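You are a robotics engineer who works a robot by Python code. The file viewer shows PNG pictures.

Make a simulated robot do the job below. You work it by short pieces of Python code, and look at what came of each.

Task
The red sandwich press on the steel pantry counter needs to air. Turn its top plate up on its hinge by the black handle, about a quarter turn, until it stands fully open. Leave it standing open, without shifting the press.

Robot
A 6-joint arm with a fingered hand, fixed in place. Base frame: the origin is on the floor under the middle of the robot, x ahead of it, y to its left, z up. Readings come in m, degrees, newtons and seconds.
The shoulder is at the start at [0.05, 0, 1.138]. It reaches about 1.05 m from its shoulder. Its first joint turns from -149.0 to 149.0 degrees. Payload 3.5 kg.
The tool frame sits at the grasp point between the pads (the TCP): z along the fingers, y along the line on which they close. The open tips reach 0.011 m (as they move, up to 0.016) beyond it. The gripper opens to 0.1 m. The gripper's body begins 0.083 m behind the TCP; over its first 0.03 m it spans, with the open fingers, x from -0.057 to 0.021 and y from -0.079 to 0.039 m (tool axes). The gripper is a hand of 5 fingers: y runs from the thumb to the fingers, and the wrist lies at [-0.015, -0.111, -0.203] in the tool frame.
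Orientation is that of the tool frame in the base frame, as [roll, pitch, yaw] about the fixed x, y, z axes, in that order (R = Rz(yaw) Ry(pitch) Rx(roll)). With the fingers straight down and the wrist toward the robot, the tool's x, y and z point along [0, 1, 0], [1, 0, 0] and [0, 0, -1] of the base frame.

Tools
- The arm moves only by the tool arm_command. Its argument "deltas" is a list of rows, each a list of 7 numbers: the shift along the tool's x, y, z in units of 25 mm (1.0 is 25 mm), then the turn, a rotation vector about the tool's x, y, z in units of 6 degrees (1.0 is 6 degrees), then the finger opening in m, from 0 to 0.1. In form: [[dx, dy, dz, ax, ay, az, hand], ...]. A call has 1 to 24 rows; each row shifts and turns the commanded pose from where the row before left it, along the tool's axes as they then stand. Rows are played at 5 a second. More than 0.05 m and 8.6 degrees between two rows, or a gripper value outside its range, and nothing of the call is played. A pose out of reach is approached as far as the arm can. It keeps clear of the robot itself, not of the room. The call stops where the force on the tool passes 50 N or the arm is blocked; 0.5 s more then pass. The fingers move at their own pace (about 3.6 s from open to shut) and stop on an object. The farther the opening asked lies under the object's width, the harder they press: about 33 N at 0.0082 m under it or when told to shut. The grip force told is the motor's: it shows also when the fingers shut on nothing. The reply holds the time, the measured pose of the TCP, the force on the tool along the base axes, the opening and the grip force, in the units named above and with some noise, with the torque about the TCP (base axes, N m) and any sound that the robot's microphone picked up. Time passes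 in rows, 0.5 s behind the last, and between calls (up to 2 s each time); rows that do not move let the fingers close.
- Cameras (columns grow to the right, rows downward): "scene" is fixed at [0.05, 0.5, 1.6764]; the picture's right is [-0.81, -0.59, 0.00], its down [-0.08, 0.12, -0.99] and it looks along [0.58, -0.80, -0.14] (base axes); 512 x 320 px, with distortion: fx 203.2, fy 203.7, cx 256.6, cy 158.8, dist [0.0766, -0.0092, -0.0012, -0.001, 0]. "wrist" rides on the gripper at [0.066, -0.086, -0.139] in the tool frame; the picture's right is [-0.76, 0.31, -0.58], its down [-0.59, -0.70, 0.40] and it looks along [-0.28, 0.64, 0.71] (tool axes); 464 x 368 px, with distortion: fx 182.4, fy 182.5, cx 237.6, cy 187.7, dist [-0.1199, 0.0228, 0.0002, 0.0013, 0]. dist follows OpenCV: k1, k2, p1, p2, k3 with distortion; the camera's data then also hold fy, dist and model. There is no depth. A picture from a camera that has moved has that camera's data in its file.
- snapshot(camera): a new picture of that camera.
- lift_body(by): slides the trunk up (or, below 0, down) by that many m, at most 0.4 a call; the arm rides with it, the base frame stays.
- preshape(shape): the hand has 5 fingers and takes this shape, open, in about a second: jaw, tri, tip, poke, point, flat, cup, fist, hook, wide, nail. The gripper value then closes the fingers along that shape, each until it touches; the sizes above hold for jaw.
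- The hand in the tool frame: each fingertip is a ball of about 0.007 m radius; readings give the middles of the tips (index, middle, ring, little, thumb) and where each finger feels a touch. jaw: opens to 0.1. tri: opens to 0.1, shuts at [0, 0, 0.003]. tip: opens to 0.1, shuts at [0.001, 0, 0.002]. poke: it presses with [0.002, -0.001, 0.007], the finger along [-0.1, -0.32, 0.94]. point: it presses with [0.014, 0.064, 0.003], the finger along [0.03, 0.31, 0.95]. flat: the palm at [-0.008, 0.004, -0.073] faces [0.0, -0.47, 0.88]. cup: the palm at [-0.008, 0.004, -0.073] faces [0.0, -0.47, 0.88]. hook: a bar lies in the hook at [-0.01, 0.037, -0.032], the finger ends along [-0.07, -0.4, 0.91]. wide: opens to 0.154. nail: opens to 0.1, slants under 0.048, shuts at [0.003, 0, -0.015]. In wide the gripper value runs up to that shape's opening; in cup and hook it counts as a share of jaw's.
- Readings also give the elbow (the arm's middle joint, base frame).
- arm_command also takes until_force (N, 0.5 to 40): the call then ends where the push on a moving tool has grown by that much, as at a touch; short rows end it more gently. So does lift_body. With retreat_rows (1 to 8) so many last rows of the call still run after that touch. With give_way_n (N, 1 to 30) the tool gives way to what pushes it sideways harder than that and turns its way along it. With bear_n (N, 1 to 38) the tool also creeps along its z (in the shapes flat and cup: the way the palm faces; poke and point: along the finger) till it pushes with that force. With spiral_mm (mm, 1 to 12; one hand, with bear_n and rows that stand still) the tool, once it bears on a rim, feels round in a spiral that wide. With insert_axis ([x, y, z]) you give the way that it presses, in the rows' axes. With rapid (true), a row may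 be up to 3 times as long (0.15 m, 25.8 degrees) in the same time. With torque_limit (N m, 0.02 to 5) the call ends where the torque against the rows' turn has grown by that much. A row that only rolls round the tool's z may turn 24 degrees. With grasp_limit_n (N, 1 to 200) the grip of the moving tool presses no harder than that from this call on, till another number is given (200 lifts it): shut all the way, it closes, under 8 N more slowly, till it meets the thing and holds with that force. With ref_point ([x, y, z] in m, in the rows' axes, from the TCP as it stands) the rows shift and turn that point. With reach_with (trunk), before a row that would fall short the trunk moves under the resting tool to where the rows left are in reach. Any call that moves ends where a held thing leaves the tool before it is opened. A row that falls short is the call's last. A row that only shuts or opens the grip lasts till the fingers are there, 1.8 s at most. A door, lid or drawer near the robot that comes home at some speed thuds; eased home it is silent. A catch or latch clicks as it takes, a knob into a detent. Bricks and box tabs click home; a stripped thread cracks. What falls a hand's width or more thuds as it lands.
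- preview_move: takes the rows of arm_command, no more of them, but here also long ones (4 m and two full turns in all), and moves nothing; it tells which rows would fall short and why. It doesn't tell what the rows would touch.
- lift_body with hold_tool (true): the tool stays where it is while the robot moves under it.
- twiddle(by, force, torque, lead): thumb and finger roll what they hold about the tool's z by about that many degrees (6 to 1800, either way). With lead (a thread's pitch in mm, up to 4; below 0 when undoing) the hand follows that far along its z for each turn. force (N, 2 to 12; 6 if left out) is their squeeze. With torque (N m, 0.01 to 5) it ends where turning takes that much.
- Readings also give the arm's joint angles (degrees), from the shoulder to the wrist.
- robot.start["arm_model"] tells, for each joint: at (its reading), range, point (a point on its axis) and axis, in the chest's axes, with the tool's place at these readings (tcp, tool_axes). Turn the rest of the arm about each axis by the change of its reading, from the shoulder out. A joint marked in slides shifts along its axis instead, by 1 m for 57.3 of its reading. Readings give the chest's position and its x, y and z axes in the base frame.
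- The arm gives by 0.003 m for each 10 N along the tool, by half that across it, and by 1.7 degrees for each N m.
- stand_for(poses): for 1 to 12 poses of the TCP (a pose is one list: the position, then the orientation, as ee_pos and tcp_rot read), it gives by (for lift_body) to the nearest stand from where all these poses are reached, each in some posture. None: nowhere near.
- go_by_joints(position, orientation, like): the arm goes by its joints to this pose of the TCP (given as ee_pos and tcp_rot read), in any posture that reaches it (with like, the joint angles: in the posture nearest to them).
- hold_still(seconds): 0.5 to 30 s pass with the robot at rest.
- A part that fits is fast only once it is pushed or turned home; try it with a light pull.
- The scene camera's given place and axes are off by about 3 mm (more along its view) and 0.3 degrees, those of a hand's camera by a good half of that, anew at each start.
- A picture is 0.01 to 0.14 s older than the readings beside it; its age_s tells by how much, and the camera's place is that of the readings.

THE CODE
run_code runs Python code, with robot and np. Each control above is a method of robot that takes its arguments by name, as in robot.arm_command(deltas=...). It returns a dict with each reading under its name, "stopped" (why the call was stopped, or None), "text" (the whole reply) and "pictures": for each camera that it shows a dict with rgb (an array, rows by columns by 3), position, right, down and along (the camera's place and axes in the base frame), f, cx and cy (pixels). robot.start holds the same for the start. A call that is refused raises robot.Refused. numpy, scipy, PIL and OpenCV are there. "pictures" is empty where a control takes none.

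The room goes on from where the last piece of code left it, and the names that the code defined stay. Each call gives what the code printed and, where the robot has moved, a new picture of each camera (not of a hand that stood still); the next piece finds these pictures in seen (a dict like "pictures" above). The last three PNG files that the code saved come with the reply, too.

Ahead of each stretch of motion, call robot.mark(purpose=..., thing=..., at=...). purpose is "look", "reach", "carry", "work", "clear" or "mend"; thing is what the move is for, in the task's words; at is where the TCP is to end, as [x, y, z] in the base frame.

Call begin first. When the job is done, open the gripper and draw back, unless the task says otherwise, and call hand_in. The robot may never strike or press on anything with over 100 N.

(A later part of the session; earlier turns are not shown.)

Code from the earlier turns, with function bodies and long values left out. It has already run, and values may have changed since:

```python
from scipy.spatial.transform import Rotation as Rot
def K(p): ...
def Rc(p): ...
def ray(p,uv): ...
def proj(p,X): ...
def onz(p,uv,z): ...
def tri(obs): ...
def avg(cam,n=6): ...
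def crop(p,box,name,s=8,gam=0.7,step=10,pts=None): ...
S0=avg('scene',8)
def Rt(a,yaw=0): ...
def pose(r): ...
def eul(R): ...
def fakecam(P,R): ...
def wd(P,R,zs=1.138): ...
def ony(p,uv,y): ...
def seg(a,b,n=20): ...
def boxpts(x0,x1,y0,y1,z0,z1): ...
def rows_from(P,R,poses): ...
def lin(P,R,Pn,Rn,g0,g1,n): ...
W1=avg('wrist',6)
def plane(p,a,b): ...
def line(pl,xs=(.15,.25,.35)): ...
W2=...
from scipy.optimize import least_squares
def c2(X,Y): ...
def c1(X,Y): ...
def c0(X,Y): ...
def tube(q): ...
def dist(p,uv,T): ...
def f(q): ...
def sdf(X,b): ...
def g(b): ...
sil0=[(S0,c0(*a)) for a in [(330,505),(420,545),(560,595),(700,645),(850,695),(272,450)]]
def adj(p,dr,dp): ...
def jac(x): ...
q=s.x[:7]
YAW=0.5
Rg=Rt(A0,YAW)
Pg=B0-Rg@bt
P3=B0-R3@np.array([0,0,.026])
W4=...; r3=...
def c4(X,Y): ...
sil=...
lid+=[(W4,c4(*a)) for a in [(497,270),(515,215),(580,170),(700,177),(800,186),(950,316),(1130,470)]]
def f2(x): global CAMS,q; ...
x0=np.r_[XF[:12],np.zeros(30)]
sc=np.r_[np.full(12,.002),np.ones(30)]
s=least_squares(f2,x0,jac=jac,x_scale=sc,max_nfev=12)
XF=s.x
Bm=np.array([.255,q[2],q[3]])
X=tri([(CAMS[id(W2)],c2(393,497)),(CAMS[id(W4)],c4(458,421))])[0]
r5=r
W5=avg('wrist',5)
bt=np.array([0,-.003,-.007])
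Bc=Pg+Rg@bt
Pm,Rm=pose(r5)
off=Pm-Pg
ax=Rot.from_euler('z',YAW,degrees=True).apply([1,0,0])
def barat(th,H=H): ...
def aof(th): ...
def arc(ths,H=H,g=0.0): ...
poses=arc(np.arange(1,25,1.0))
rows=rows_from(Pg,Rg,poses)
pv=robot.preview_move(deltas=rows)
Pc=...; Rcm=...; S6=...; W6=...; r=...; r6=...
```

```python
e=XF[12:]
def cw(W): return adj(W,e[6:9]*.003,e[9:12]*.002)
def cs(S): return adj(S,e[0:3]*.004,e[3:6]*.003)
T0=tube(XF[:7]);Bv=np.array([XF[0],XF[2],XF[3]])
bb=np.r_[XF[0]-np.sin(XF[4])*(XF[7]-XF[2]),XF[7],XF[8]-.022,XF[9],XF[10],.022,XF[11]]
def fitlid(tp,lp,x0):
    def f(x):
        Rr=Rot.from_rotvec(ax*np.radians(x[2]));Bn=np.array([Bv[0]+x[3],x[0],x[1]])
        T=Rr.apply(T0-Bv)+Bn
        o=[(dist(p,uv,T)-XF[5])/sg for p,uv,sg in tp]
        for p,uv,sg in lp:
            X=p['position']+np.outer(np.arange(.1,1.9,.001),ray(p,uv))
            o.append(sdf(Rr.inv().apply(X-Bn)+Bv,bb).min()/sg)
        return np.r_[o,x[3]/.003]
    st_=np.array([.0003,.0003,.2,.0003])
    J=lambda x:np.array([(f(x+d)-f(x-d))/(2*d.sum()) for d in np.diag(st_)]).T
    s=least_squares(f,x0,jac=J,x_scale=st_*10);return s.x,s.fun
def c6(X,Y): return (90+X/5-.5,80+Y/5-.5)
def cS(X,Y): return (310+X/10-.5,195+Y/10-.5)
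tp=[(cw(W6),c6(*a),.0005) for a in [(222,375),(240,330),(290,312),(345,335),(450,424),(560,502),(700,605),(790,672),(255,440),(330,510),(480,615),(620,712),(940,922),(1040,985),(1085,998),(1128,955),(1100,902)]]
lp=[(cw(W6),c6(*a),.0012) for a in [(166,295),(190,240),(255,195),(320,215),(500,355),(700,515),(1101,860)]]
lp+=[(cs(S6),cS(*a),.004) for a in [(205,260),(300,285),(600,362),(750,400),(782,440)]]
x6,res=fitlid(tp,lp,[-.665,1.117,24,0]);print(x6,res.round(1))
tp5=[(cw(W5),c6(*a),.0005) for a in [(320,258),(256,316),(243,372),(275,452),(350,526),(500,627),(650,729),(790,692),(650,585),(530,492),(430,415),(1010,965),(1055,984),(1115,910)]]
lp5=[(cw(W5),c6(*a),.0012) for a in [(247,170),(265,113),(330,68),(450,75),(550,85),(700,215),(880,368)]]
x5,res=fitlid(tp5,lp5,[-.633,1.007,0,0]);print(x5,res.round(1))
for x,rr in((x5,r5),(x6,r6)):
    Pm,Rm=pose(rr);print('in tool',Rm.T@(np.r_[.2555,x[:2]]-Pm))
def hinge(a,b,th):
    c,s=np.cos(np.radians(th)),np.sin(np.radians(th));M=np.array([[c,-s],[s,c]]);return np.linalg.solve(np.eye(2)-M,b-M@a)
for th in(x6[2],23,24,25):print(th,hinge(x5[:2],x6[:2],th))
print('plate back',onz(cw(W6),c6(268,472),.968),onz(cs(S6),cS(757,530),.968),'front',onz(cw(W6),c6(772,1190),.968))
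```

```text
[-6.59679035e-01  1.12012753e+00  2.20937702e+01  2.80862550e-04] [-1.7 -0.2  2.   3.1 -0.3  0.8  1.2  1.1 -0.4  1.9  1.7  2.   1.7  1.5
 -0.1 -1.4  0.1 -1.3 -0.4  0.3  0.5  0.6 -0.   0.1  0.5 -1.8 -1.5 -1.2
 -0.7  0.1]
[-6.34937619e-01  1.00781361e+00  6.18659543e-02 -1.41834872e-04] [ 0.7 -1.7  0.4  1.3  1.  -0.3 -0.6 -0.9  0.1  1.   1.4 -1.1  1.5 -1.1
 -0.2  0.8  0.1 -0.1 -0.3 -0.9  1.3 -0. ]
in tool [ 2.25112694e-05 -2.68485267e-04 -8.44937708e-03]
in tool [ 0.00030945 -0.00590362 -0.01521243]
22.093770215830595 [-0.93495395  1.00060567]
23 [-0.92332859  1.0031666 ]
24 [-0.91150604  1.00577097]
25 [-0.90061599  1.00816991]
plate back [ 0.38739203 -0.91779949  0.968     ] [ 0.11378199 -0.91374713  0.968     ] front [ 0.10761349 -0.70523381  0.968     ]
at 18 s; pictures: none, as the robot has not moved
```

```python
def plan(Pc,Rcm,rr,xb,Hm,dth,a0,a1,n,dr=0,g=0.0):
    Pm,Rm=pose(rr);off=Pm-Pc
    Bm=np.r_[Pm[0],xb[:2]];b_t=Rcm.T@(Bm-Pm);Hh=np.r_[Pm[0],Hm]
    Hh=Hh+ax*((Bm-Hh)@ax)
    out=[];rad=np.linalg.norm(Bm-Hh)
    for t in np.arange(1,n+1)/n:
        Bn=Hh+Rot.from_rotvec(ax*np.radians(dth*t)).apply(Bm-Hh)*(1+dr*t/rad)
        R=Rt(a0+(a1-a0)*t,YAW);out.append((Bn-R@b_t-off,R,g))
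    return out
ac=aof(24)
poses=plan(Pc,Rcm,r6,x6,[-.926,1.001],27,ac,48,24)
rows=rows_from(Pc,Rcm,poses)
pv=robot.preview_move(deltas=rows);print(pv['text'])
if 'every row' in pv['text']:
    robot.mark(purpose="work",thing="top plate of the sandwich press, by its black handle",at=poses[-1][0].tolist())
    r=robot.arm_command(deltas=rows,until_force=10);print(r['text']);r7=r
    Pc,Rcm,_=poses[-1];ac=48;print(Pc)
    W7=avg('wrist',5);S7=avg('scene',5)
    crop(W7,(50,100,340,368),'a.png',5,0.6)
    crop(S7,(310,195,410,285),'b.png',10,0.6)
```

```text
every row is in reach
fingertips at the last pose, as now bent (base frame): [[0.263, -0.765, 1.223], [0.247, -0.762, 1.22], [0.229, -0.763, 1.225], [0.214, -0.757, 1.234], [0.257, -0.747, 1.208]]
time: 23.9
ee_pos: [0.2553, -0.7582, 1.2176]
tcp_rot: [138.4, 0.0, 0.3]
wrist_force: [0.8, -2.4, -7.0]
ft_torque: [0.01, 0.03, 0.04]
finger_gap: 0.005
gripper_force: 9.7
shape: jaw
fingertips: [[0.006, 0.0088, 0.0029], [-0.0105, 0.0024, 0.0029], [-0.028, 0.0074, -0.0001], [-0.0423, 0.0123, -0.0112], [0.0005, -0.0133, 0.0026]]
touch: [[0.007, 0.007, -0.0129], [-0.01, 0.006, -0.0122], -, [-0.0424, 0.0056, -0.0129], [0.0004, -0.0149, -0.0081]]
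joint angles: [70.4, 105.4, 0.0, 6.5, -36.7, -32.8, 35.9]
elbow: [0.2116, -0.4477, 1.2699]
joints allow a turn about the tool's z of: [150.0, -190.0]
trunk travel left (down, up): [-0.633, 0.077]
chest position: [-0.0009, -0.002, 1.1389]
chest axes: [[1.0, 0.0001, 0.0012], [-0.0001, 1.0, 0.0016], [-0.0012, -0.0016, 1.0]]
[ 0.25607167 -0.75680131  1.21844624]
at 24 s; pictures: scene, wrist, a.png, b.png
```

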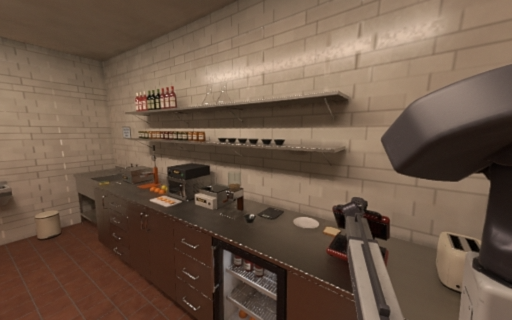

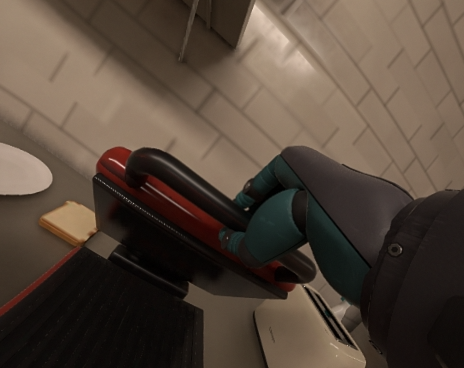

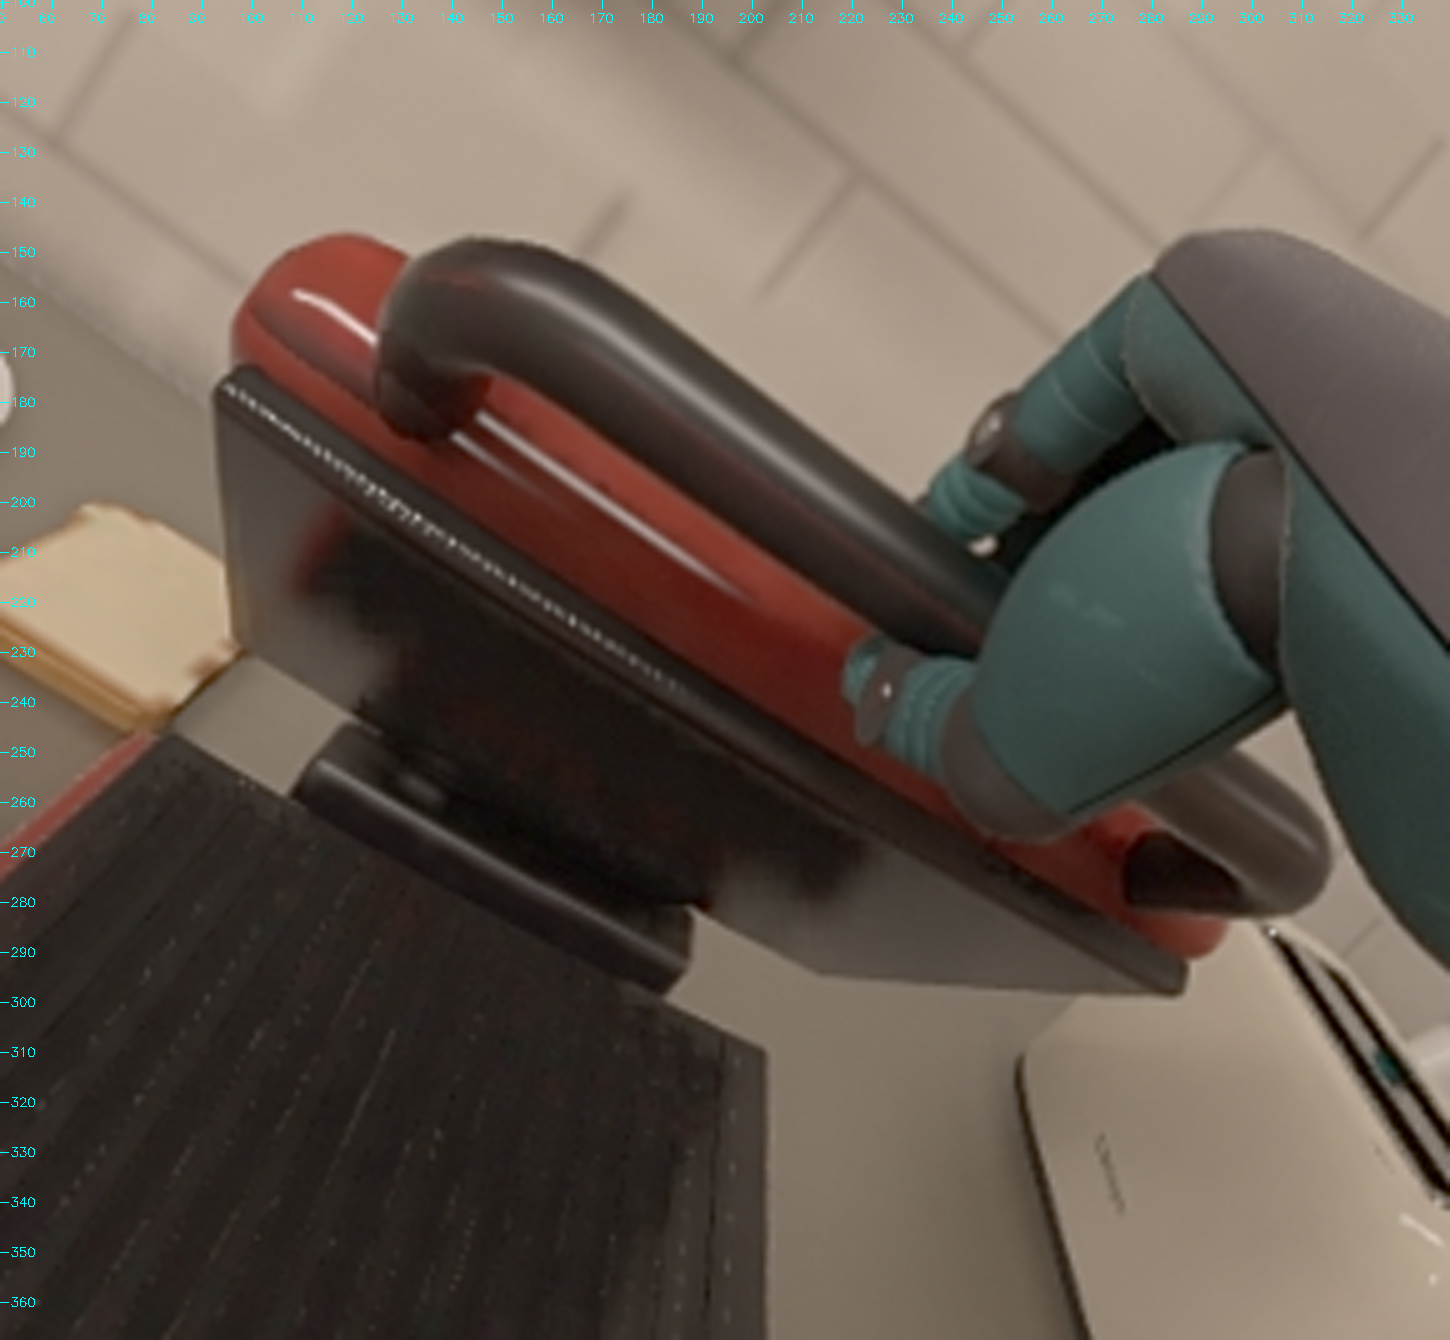

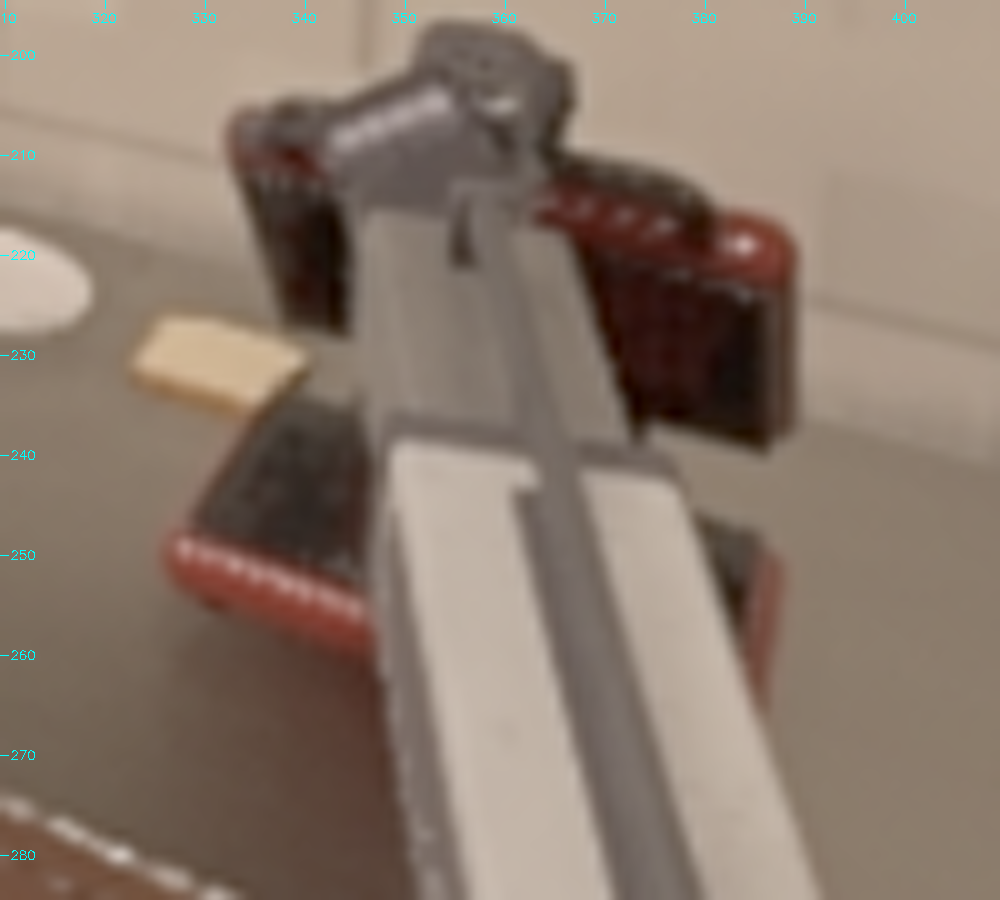

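```python
def c7(X,Y): return (50+X/5-.5,100+Y/5-.5)
tp=[(cw(W7),c7(*a),.0005) for a in [(375,370),(388,295),(430,250),(490,237),(560,252),(620,287),(750,380),(900,492),(490,371),(600,443),(720,525),(850,613),(1260,762),(1320,820),(1322,890),(1280,916),(1200,911),(1190,835)]]
lp=[(cw(W7),c7(*a),.0012) for a in [(231,330),(262,275),(340,233),(395,248),(1200,957),(1226,932)]]
lp+=[(cs(S7),cS(*a),.004) for a in [(225,135),(245,105),(750,212),(797,255),(796,400)]]
x7,res=fitlid(tp,lp,[-.74,1.225,49,0]);print(x7,res.round(1))
Pm,Rm=pose(r7);print('in tool',Rm.T@(np.r_[.2555,x7[:2]]-Pm))
for th in(x7[2],47,48,49,50):print(th,hinge(x5[:2],x7[:2],th))
def onx(p,uv,x):
    d=ray(p,uv); return p['position']+d*(x-p['position'][0])/d[0]
A=onx(cw(W7),c7(214,397),.3862);Bk=onx(cw(W7),c7(236,648),.388);print(A,Bk,np.degrees(np.arctan2(*(A-Bk)[[2,1]])))
A=onx(cw(W7),c7(1180,996),.1076);Bk=onx(cw(W7),c7(820,973),.1095);print(A,Bk,np.degrees(np.arctan2(*(A-Bk)[[2,1]])))
print('base plate back',onz(cw(W7),c7(165,730),.968),onz(cw(W7),c7(768,1050),.968))
for hw in(.06,.07,.08,.09):print(hw,onx(cw(W7),c7(325,750),.25+hw),onx(cw(W7),c7(688,945),.25-hw))
F=np.array(r7['wrist_force']);t=np.radians(51);print('rad,tan',F[1]*np.cos(t)+F[2]*np.sin(t),-F[1]*np.sin(t)+F[2]*np.cos(t))
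```

```text
[-7.45539942e-01  1.22772597e+00  4.43242317e+01 -1.10701103e-03] [-2.4 -1.   1.   1.8  1.4 -0.5 -0.   0.3 -0.9  2.4  1.7  1.2 -0.2 -0.4
  0.6 -0.3 -3.9 -1.   1.9  0.5 -1.1 -2.6  2.1  1.4  0.2 -0.4 -1.2 -0.5
  0.  -0.4]
in tool [ 0.00026628 -0.00274336 -0.01597671]
44.32423165667142 [-0.96018826  0.98200189]
47 [-0.94312068  0.99058583]
48 [-0.9372044   0.99356135]
49 [-0.9315156   0.99642247]
50 [-0.92604057  0.99917607]
[ 0.3862     -0.78722256  1.16039806] [ 0.388      -0.94414361  0.98569479] 48.069349639468726
[ 0.1076     -0.7809757   1.16474103] [ 0.1095     -0.91803506  1.01075568] 48.328342567645656
base plate back [ 0.38631951 -0.90714291  0.968     ] [ 0.10663529 -0.90957581  0.968     ]
0.06 [ 0.31       -0.47678797  1.3725331 ] [ 0.19       -0.86858241  1.03464946]
0.07 [ 0.32       -0.65472458  1.21775735] [ 0.18       -0.88972394  1.01648931]
0.08 [ 0.33       -0.83266118  1.0629816 ] [ 0.17       -0.91086546  0.99832917]
0.09 [ 0.34       -1.01059779  0.90820585] [ 0.16       -0.93200698  0.98016902]
rad,tan -6.9503906687184065 -2.540092429852132
at 24 s; pictures: none, as the robot has not moved
```

```python
poses=plan(Pc,Rcm,r7,x7,[-.929,.997],36,ac,36,24,dr=-.003)
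rows=rows_from(Pc,Rcm,poses)
pv=robot.preview_move(deltas=rows);print(pv['text'])
if 'every row' in pv['text']:
    robot.mark(purpose="work",thing="top plate of the sandwich press, by its black handle",at=poses[-1][0].tolist())
    r=robot.arm_command(deltas=rows,until_force=7);print(r['text'],r['stopped']);r8=r
    Pc,Rcm,_=poses[-1];ac=36;print(Pc)
    W8=avg('wrist',5);S8=avg('scene',5)
    crop(W8,(50,100,340,368),'a.png',5,0.6)
    crop(S8,(310,175,410,285),'b.png',10,0.6)
```

```text
every row is in reach
fingertips at the last pose, as now bent (base frame): [[0.264, -0.937, 1.289], [0.247, -0.933, 1.283], [0.23, -0.934, 1.29], [0.215, -0.928, 1.299], [0.258, -0.923, 1.271]]
time: 31.8
ee_pos: [0.258, -0.93, 1.2834]
tcp_rot: [126.2, 0.0, 0.6]
wrist_force: [-2.6, -0.6, -5.5]
ft_torque: [-0.01, -0.02, 0.07]
finger_gap: 0.0019
gripper_force: 10.2
shape: jaw
fingertips: [[0.0046, 0.0075, 0.0022], [-0.0113, -0.001, 0.0024], [-0.028, 0.0074, -0.0001], [-0.0417, 0.0183, -0.0117], [-0.0007, -0.0111, 0.0017]]
touch: [[0.0068, 0.0063, -0.0175], [-0.0119, 0.0044, -0.0137], -, -, [-0.0009, -0.0172, -0.0172]]
joint angles: [74.6, 103.6, 0.0, 15.2, -50.4, -19.3, 48.4]
elbow: [0.2152, -0.605, 1.2921]
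joints allow a turn about the tool's z of: [60.0, 0.0]
trunk travel left (down, up): [-0.633, 0.077]
chest position: [-0.0013, -0.002, 1.1389]
chest axes: [[1.0, 0.0, 0.0016], [0.0, 1.0, 0.0016], [-0.0016, -0.0016, 1.0]] None
[ 0.25757798 -0.92940741  1.2820687 ]
at 32 s; pictures: scene, wrist, a.png, b.png
```

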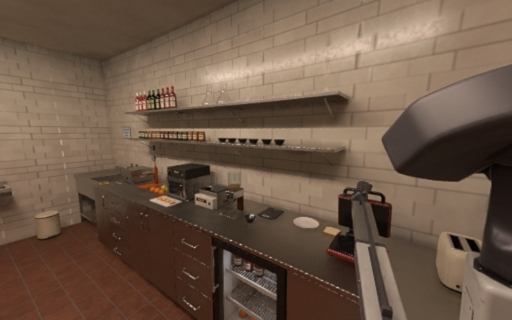

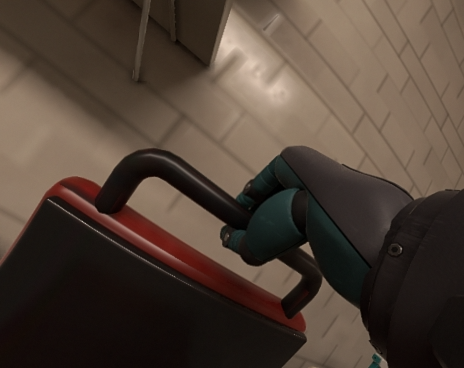

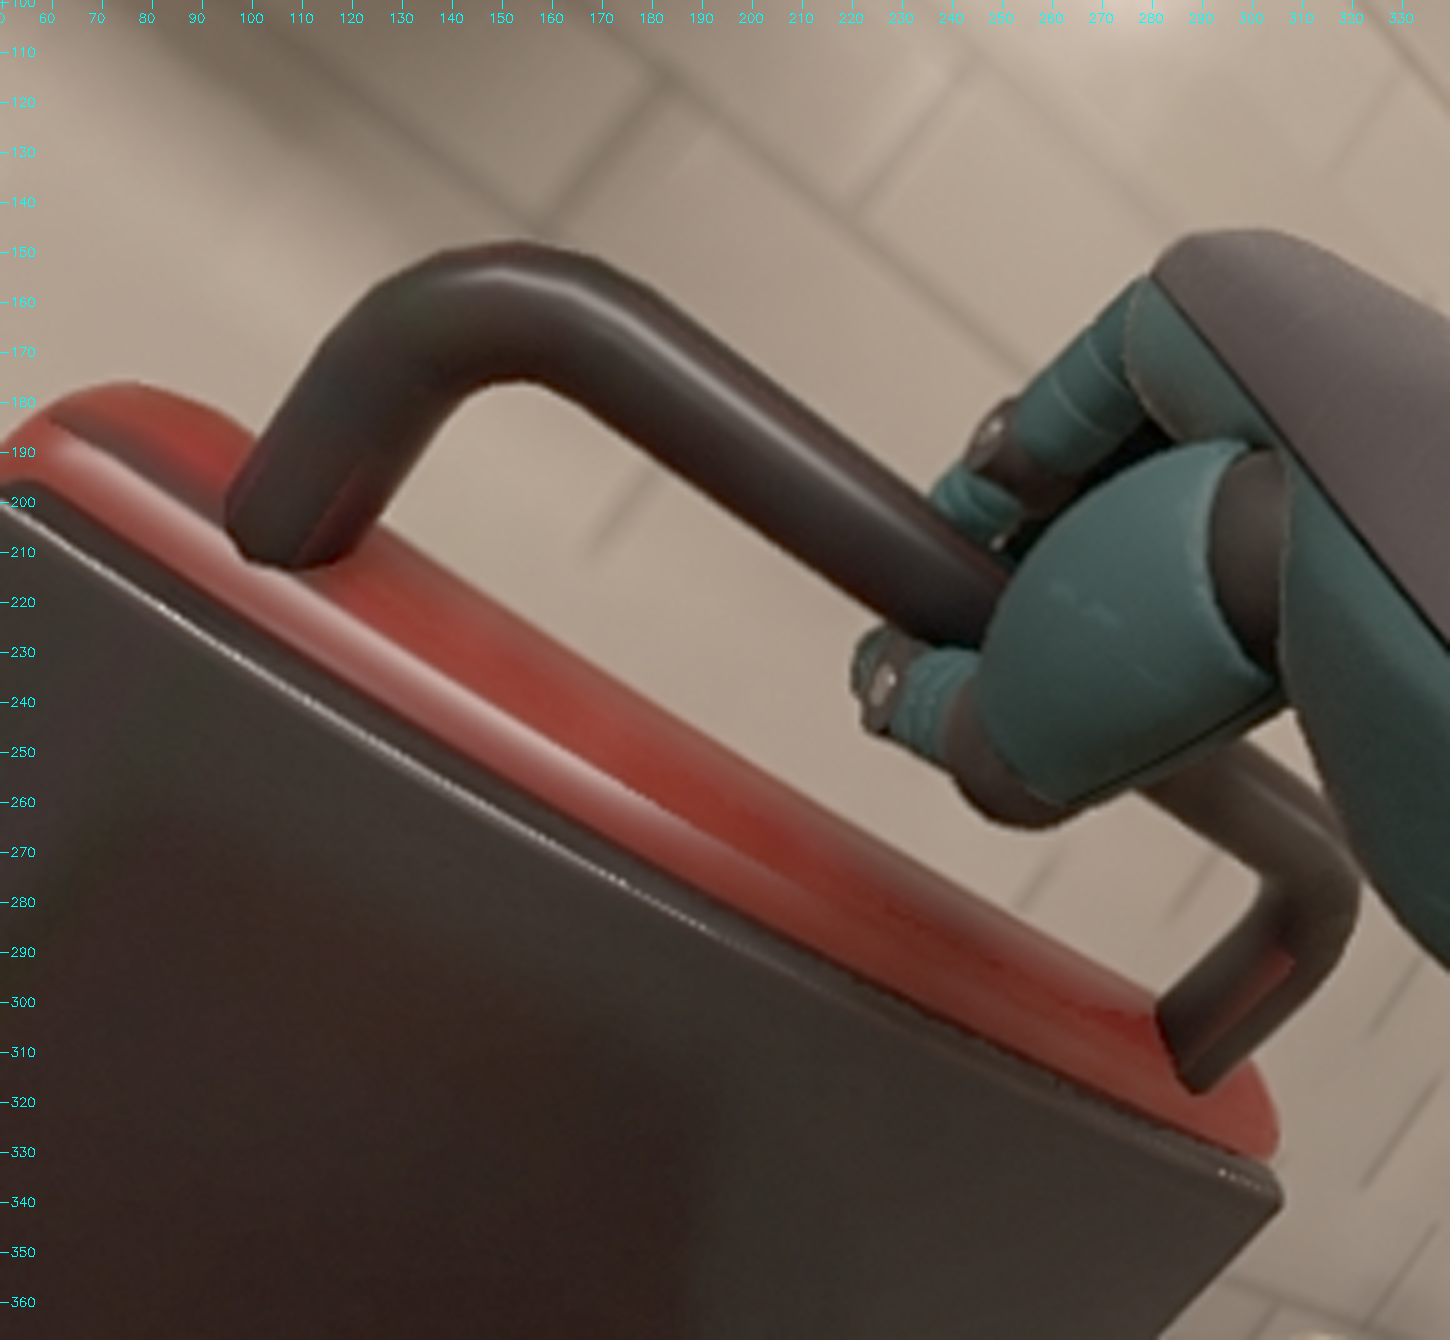

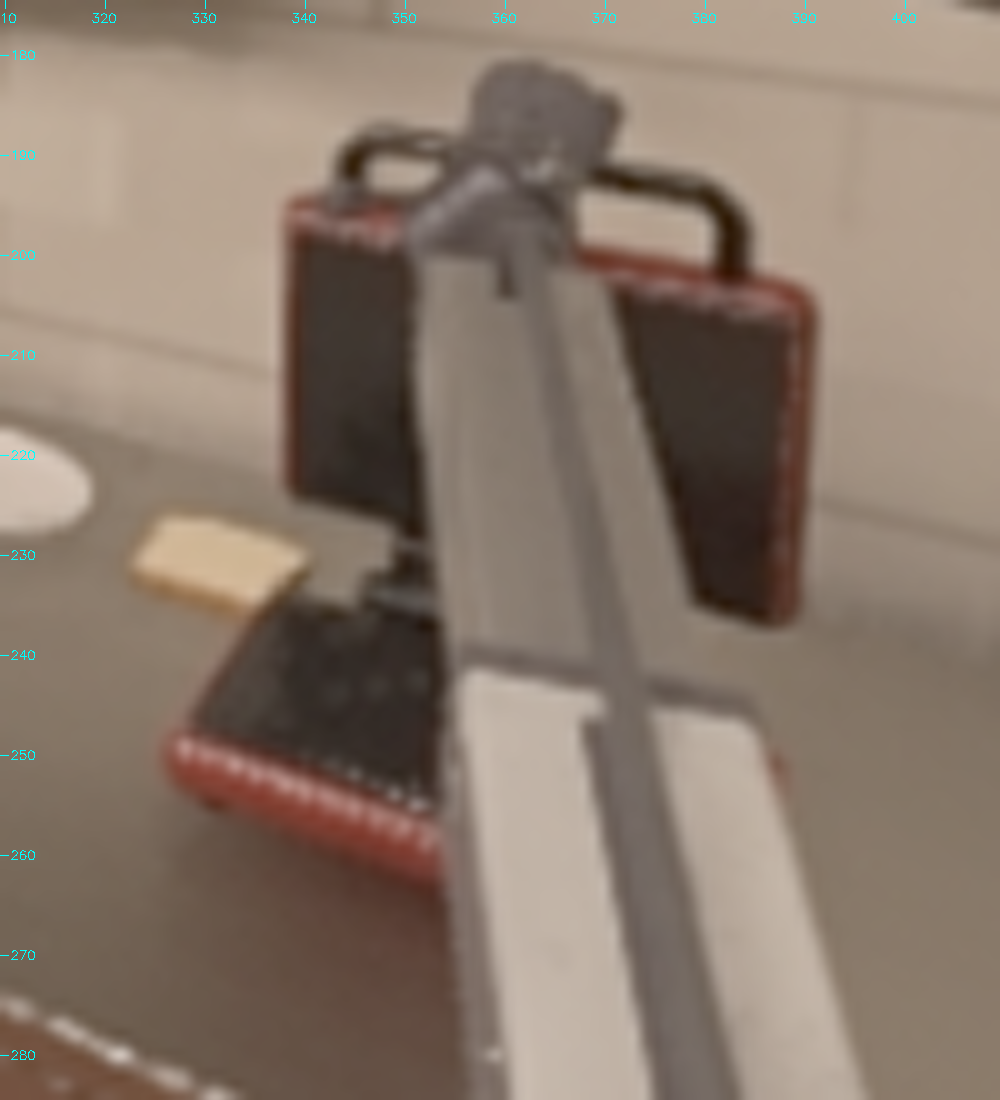

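```python
def cS2(X,Y): return (310+X/10-.5,175+Y/10-.5)
tp=[(cw(W8),c7(*a),.0006) for a in [(255,438),(315,350),(375,288),(440,254),(520,241),(600,258),(750,361),(900,476),(385,512),(440,422),(520,381),(600,421),(720,506),(870,614),(1260,748),(1330,812),(1360,890),(1325,975),(1260,1045),(1180,815),(1258,885),(1200,962)]]
lp=[(cw(W8),c7(*a),.0012) for a in [(20,422),(130,381),(220,416),(450,566),(700,728),(1000,912),(1279,1135)]]
lp+=[(cs(S8),cS2(*a),.004) for a in [(282,230),(282,460),(650,258),(780,279),(820,330),(803,590)]]
x8,res=fitlid(tp,lp,[-.91,1.29,83,0]);print(x8,res.round(1))
Pm,Rm=pose(r8);print('in tool',Rm.T@(np.r_[Pm[0],x8[:2]]-Pm))
for th in(x8[2],82,83,84):print(th,hinge(x5[:2],x8[:2],th))
pts=np.array([x5[:2],x6[:2],x7[:2],x8[:2]])
c=least_squares(lambda c:np.linalg.norm(pts-c[:2],axis=1)-c[2],[-.93,1,.29]);print(c.x,c.fun)
for a1 in(36,30,25,20):
    ps=plan(Pc,Rcm,r8,x8,c.x[:2],20,ac,a1,10,dr=-.001)
    print(a1,[round(wd(p,R),3) for p,R,_ in ps][4:],[round(wd(p,R,1.214),3) for p,R,_ in ps][4:])
print(wd(Pm,Rm))
poses=plan(Pc,Rcm,r8,x8,c.x[:2],13,ac,27,18,dr=-.001)
print(robot.preview_move(deltas=rows_from(Pc,Rcm,poses))['text'])
```

```text
[-9.14746944e-01  1.29353690e+00  8.04776474e+01 -6.02705645e-04] [-0.8 -1.   0.1  1.2  2.   1.3 -0.3 -0.4  2.5  0.6 -1.5  1.3  1.2  1.8
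 -0.5 -1.2  1.7 -0.7 -1.6 -0.7 -1.1  1.2  0.9  1.1 -0.9 -0.1 -0.4 -1.5
  2.2  0.5  0.4 -1.2 -0.8 -0.1  0.1 -0.2]
in tool [ 0.00015973 -0.00082797 -0.01829485]
80.47764741406888 [-0.94366404  0.98534781]
82 [-0.9391858   0.98973335]
83 [-0.936318   0.9925418]
84 [-0.93350621  0.99529539]
[-0.93058233  0.99742266  0.29629854] [-0.00047129  0.00109863 -0.00086615  0.00023881]
36 [np.float64(0.794), np.float64(0.804), np.float64(0.813), np.float64(0.822), np.float64(0.831), np.float64(0.84)] [np.float64(0.781), np.float64(0.791), np.float64(0.801), np.float64(0.81), np.float64(0.82), np.float64(0.829)]
30 [np.float64(0.791), np.float64(0.8), np.float64(0.809), np.float64(0.818), np.float64(0.826), np.float64(0.835)] [np.float64(0.779), np.float64(0.789), np.float64(0.798), np.float64(0.808), np.float64(0.817), np.float64(0.826)]
25 [np.float64(0.789), np.float64(0.798), np.float64(0.807), np.float64(0.816), np.float64(0.824), np.float64(0.833)] [np.float64(0.778), np.float64(0.788), np.float64(0.797), np.float64(0.807), np.float64(0.816), np.float64(0.826)]
20 [np.float64(0.788), np.float64(0.797), np.float64(0.806), np.float64(0.815), np.float64(0.824), np.float64(0.833)] [np.float64(0.778), np.float64(0.787), np.float64(0.797), np.float64(0.807), np.float64(0.817), np.float64(0.828)]
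0.7472118169004095
every row is in reach
fingertips at the last pose, as now bent (base frame): [[0.263, -1.002, 1.286], [0.246, -0.999, 1.279], [0.23, -1.001, 1.288], [0.216, -0.995, 1.302], [0.257, -0.994, 1.27]]
at 32 s; pictures: scene, wrist
```

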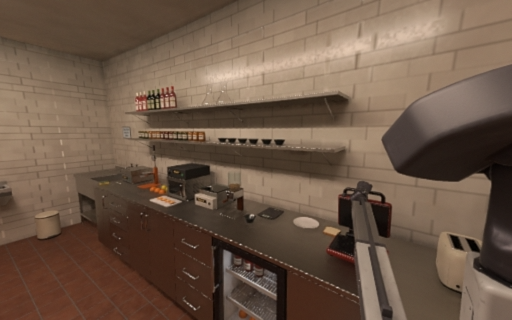

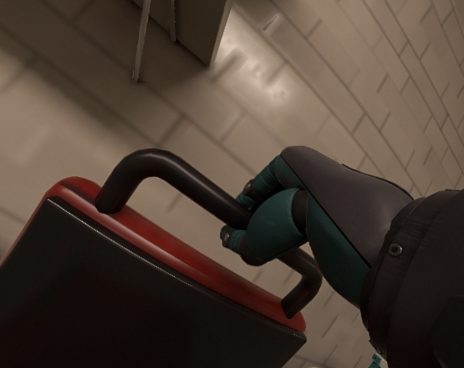

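```python
HG=c.x[:2]
poses=plan(Pc,Rcm,r8,x8,HG,13,ac,28,18,dr=-.0015)
robot.mark(purpose="work",thing="top plate of the sandwich press, by its black handle",at=poses[-1][0].tolist())
r=robot.arm_command(deltas=rows_from(Pc,Rcm,poses),until_force=4);print(r['text'],r['stopped']);r9=r
print(poses[-1][0])
W9=avg('wrist',5);S9=avg('scene',5)
crop(W9,(50,100,340,368),'a.png',5,0.6)
crop(S9,(310,175,410,285),'b.png',10,0.6)
```

```text
time: 33.9
ee_pos: [0.2575, -0.9517, 1.284]
tcp_rot: [123.1, 0.0, 0.5]
wrist_force: [-0.6, 0.4, -3.4]
ft_torque: [-0.04, 0.01, 0.04]
finger_gap: 0.0012
gripper_force: 10.0
shape: jaw
fingertips: [[0.0046, 0.0075, 0.0022], [-0.0117, -0.0013, 0.0017], [-0.028, 0.0074, -0.0001], [-0.0426, 0.0188, -0.0113], [-0.0007, -0.0099, 0.0025]]
touch: [[0.0069, 0.0057, -0.0189], [-0.0136, 0.0042, -0.0147], -, -, [-0.001, -0.0149, -0.0185]]
joint angles: [75.0, 102.4, 0.0, 16.2, -60.5, -16.6, 58.4]
elbow: [0.2181, -0.6232, 1.2811]
joints allow a turn about the tool's z of: [50.0, 0.0]
trunk travel left (down, up): [-0.634, 0.076]
chest position: [-0.0011, -0.0018, 1.1388]
chest axes: [[1.0, 0.0, 0.0014], [0.0, 1.0, 0.0014], [-0.0014, -0.0014, 1.0]]
stopped in row 8: the force on the tool changed by as much as was asked; the commanded pose now lies on the row's line, as far along as the tool got stopped in row 8: the force on the tool changed by as much as was asked; the commanded pose now lies on the row's line, as far along as the tool got
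[ 0.25817156 -0.99742532  1.27878525]
at 34 s; pictures: scene, wrist, a.png, b.png
```

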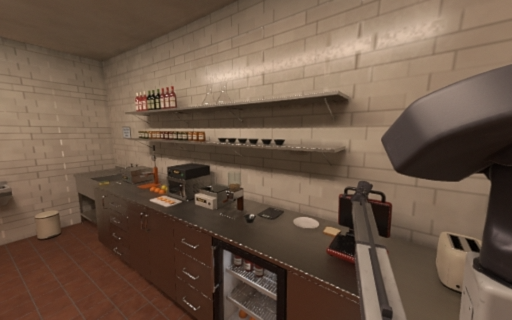

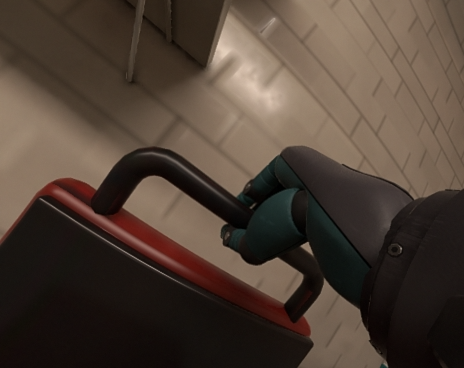

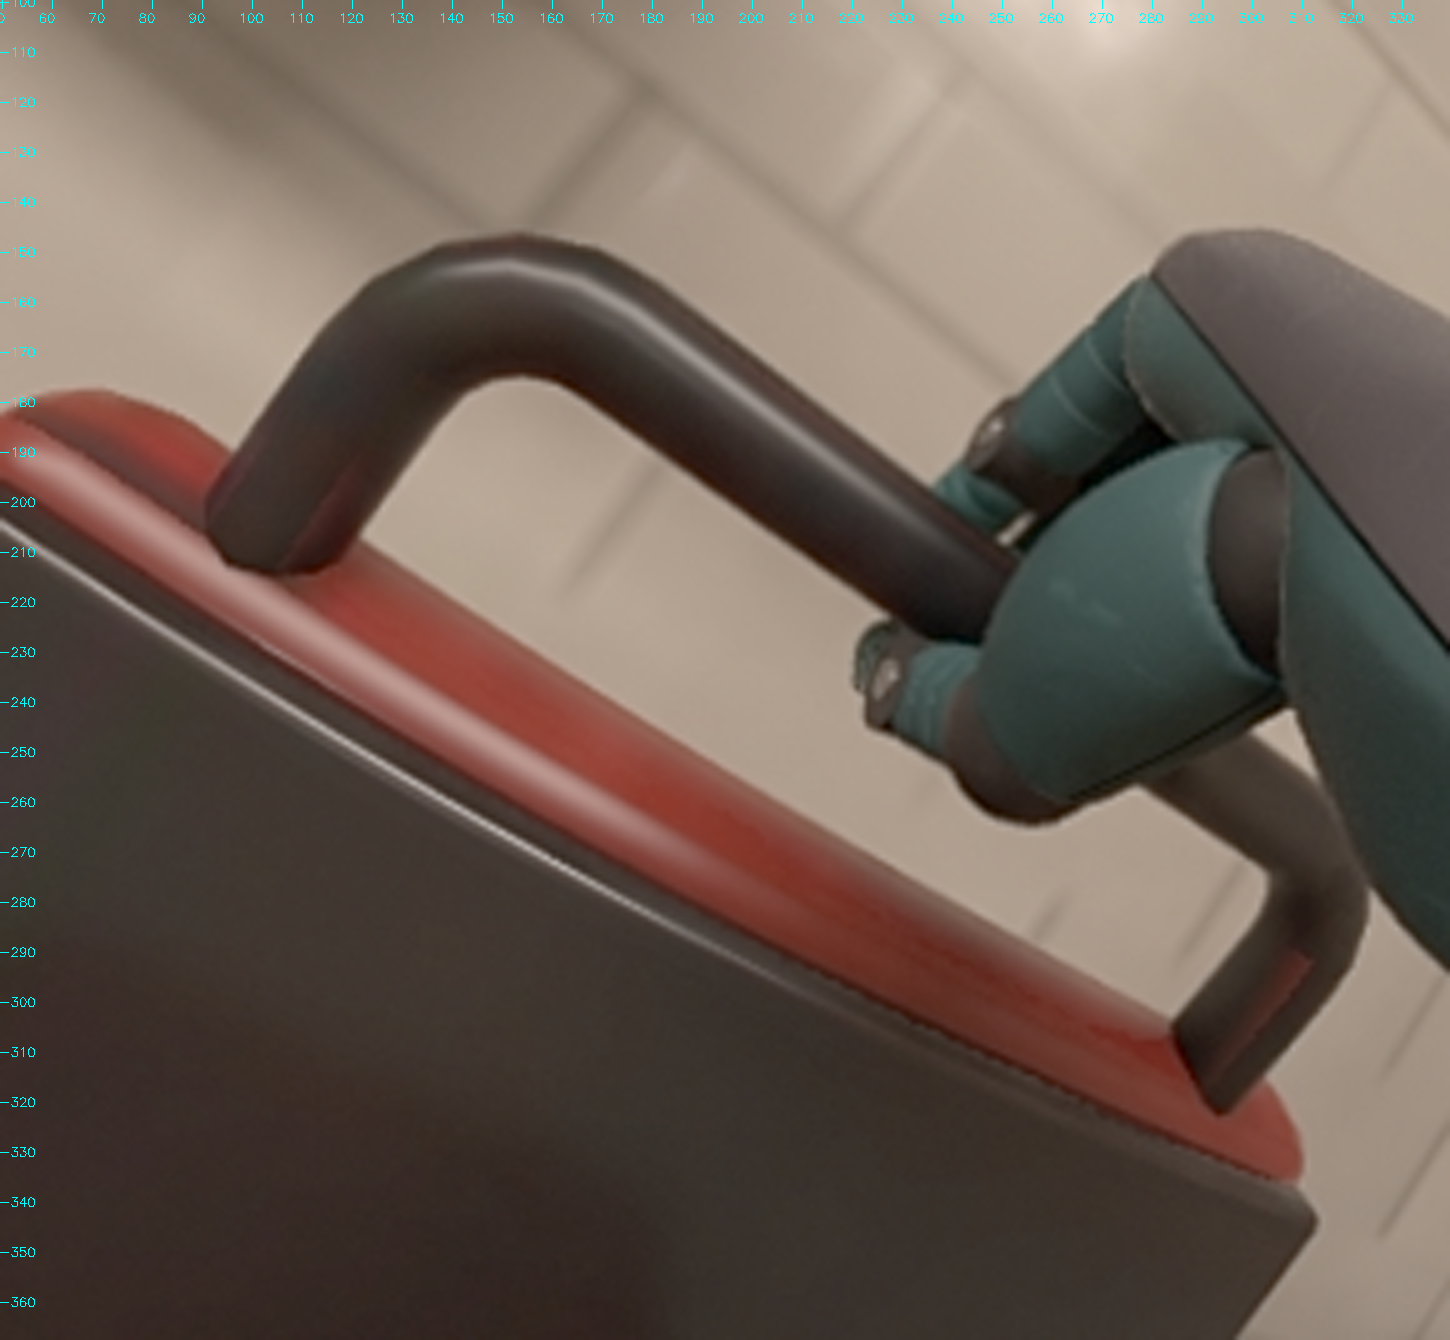

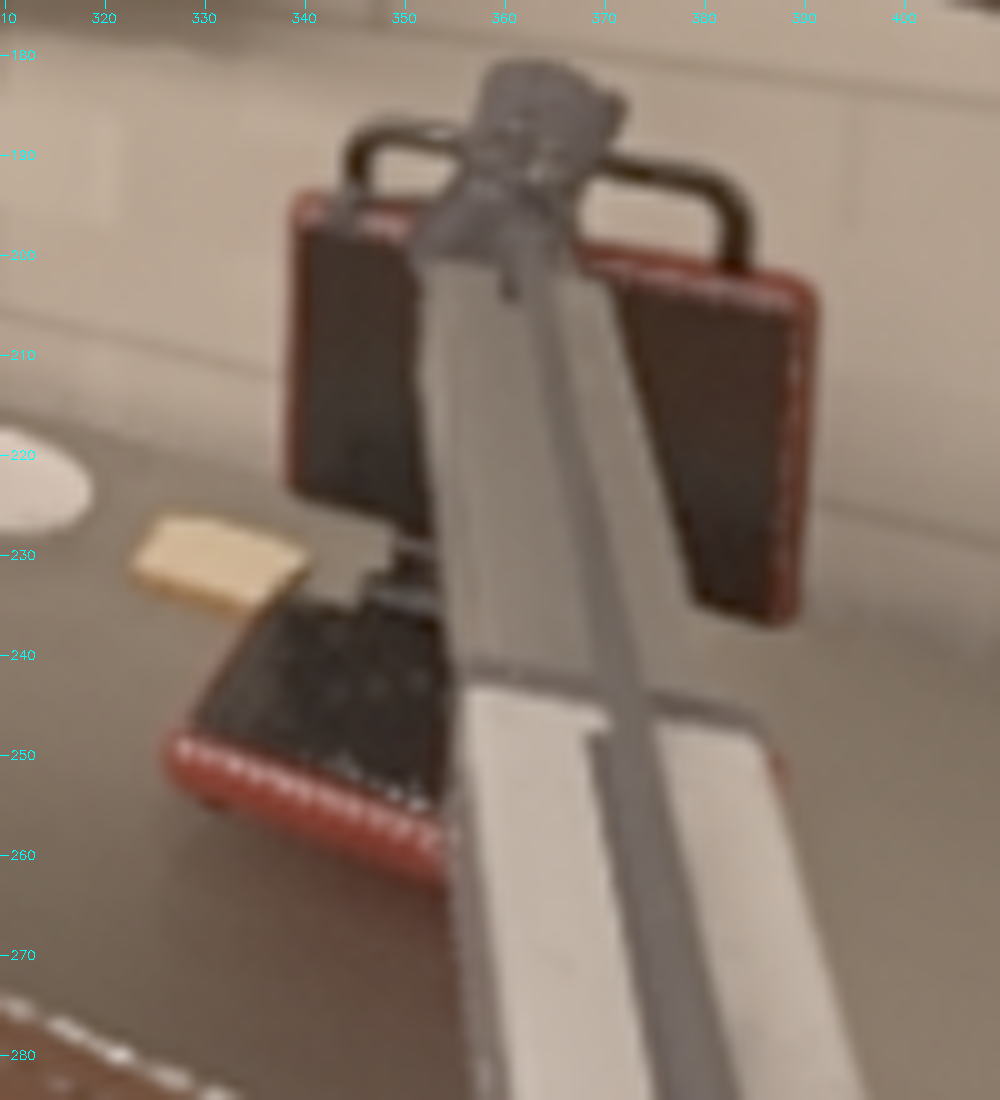

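```python
h=robot.hold_still(seconds=0.5);print(h['ee_pos'],h.get('mean force'),h['wrist_force'])
Pm,Rm=pose(h)
d=Rm.T@np.array([0,-.0012,-.00008])/.025
robot.mark(purpose="work",thing="top plate of the sandwich press, by its black handle",at=(Pm+[0,-.0096,0]).tolist())
r=robot.arm_command(deltas=[[*map(float,d),0,0,0,0.0]]*8+[[0,0,0,0,0,0,0.0]]*3,until_force=3);print(r['text'],r['stopped']);r10=r
W10=avg('wrist',5);S10=avg('scene',5)
crop(W10,(50,100,340,368),'a.png',5,0.6)
crop(S10,(310,175,410,285),'b.png',10,0.6)
```

```text
[0.2576, -0.952, 1.2838] [-0.29, -0.37, -2.42] [-0.9, 0.2, -1.7]
time: 37.1
ee_pos: [0.2564, -0.9619, 1.2836]
tcp_rot: [123.3, 0.0, 0.4]
wrist_force: [2.8, -0.6, -3.2]
mean force: [2.11, -0.82, 0.06]
ft_torque: [-0.05, 0.01, 0.0]
finger_gap: 0.0014
gripper_force: 10.4
shape: jaw
fingertips: [[0.0046, 0.0075, 0.0022], [-0.0117, -0.0013, 0.0017], [-0.028, 0.0074, -0.0001], [-0.0426, 0.0188, -0.0113], [-0.0014, -0.008, 0.0022]]
touch: [[0.0073, 0.0065, -0.0185], [-0.013, 0.0034, -0.0152], -, -, [-0.0008, -0.0152, -0.0193]]
joint angles: [75.2, 102.3, 0.0, 16.7, -60.6, -16.5, 58.5]
elbow: [0.2157, -0.6337, 1.2806]
joints allow a turn about the tool's z of: [50.0, 0.0]
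trunk travel left (down, up): [-0.633, 0.077]
chest position: [-0.0008, -0.0018, 1.1388]
chest axes: [[1.0, 0.0, 0.0011], [0.0, 1.0, 0.0014], [-0.0011, -0.0014, 1.0]]
stopped in row 11: the force on the tool changed by as much as was asked; the commanded pose now lies on the row's line, as far along as the tool got stopped in row 11: the force on the tool changed by as much as was asked; the commanded pose now lies on the row's line, as far along as the tool got
at 37 s; pictures: scene, wrist, a.png, b.png
```

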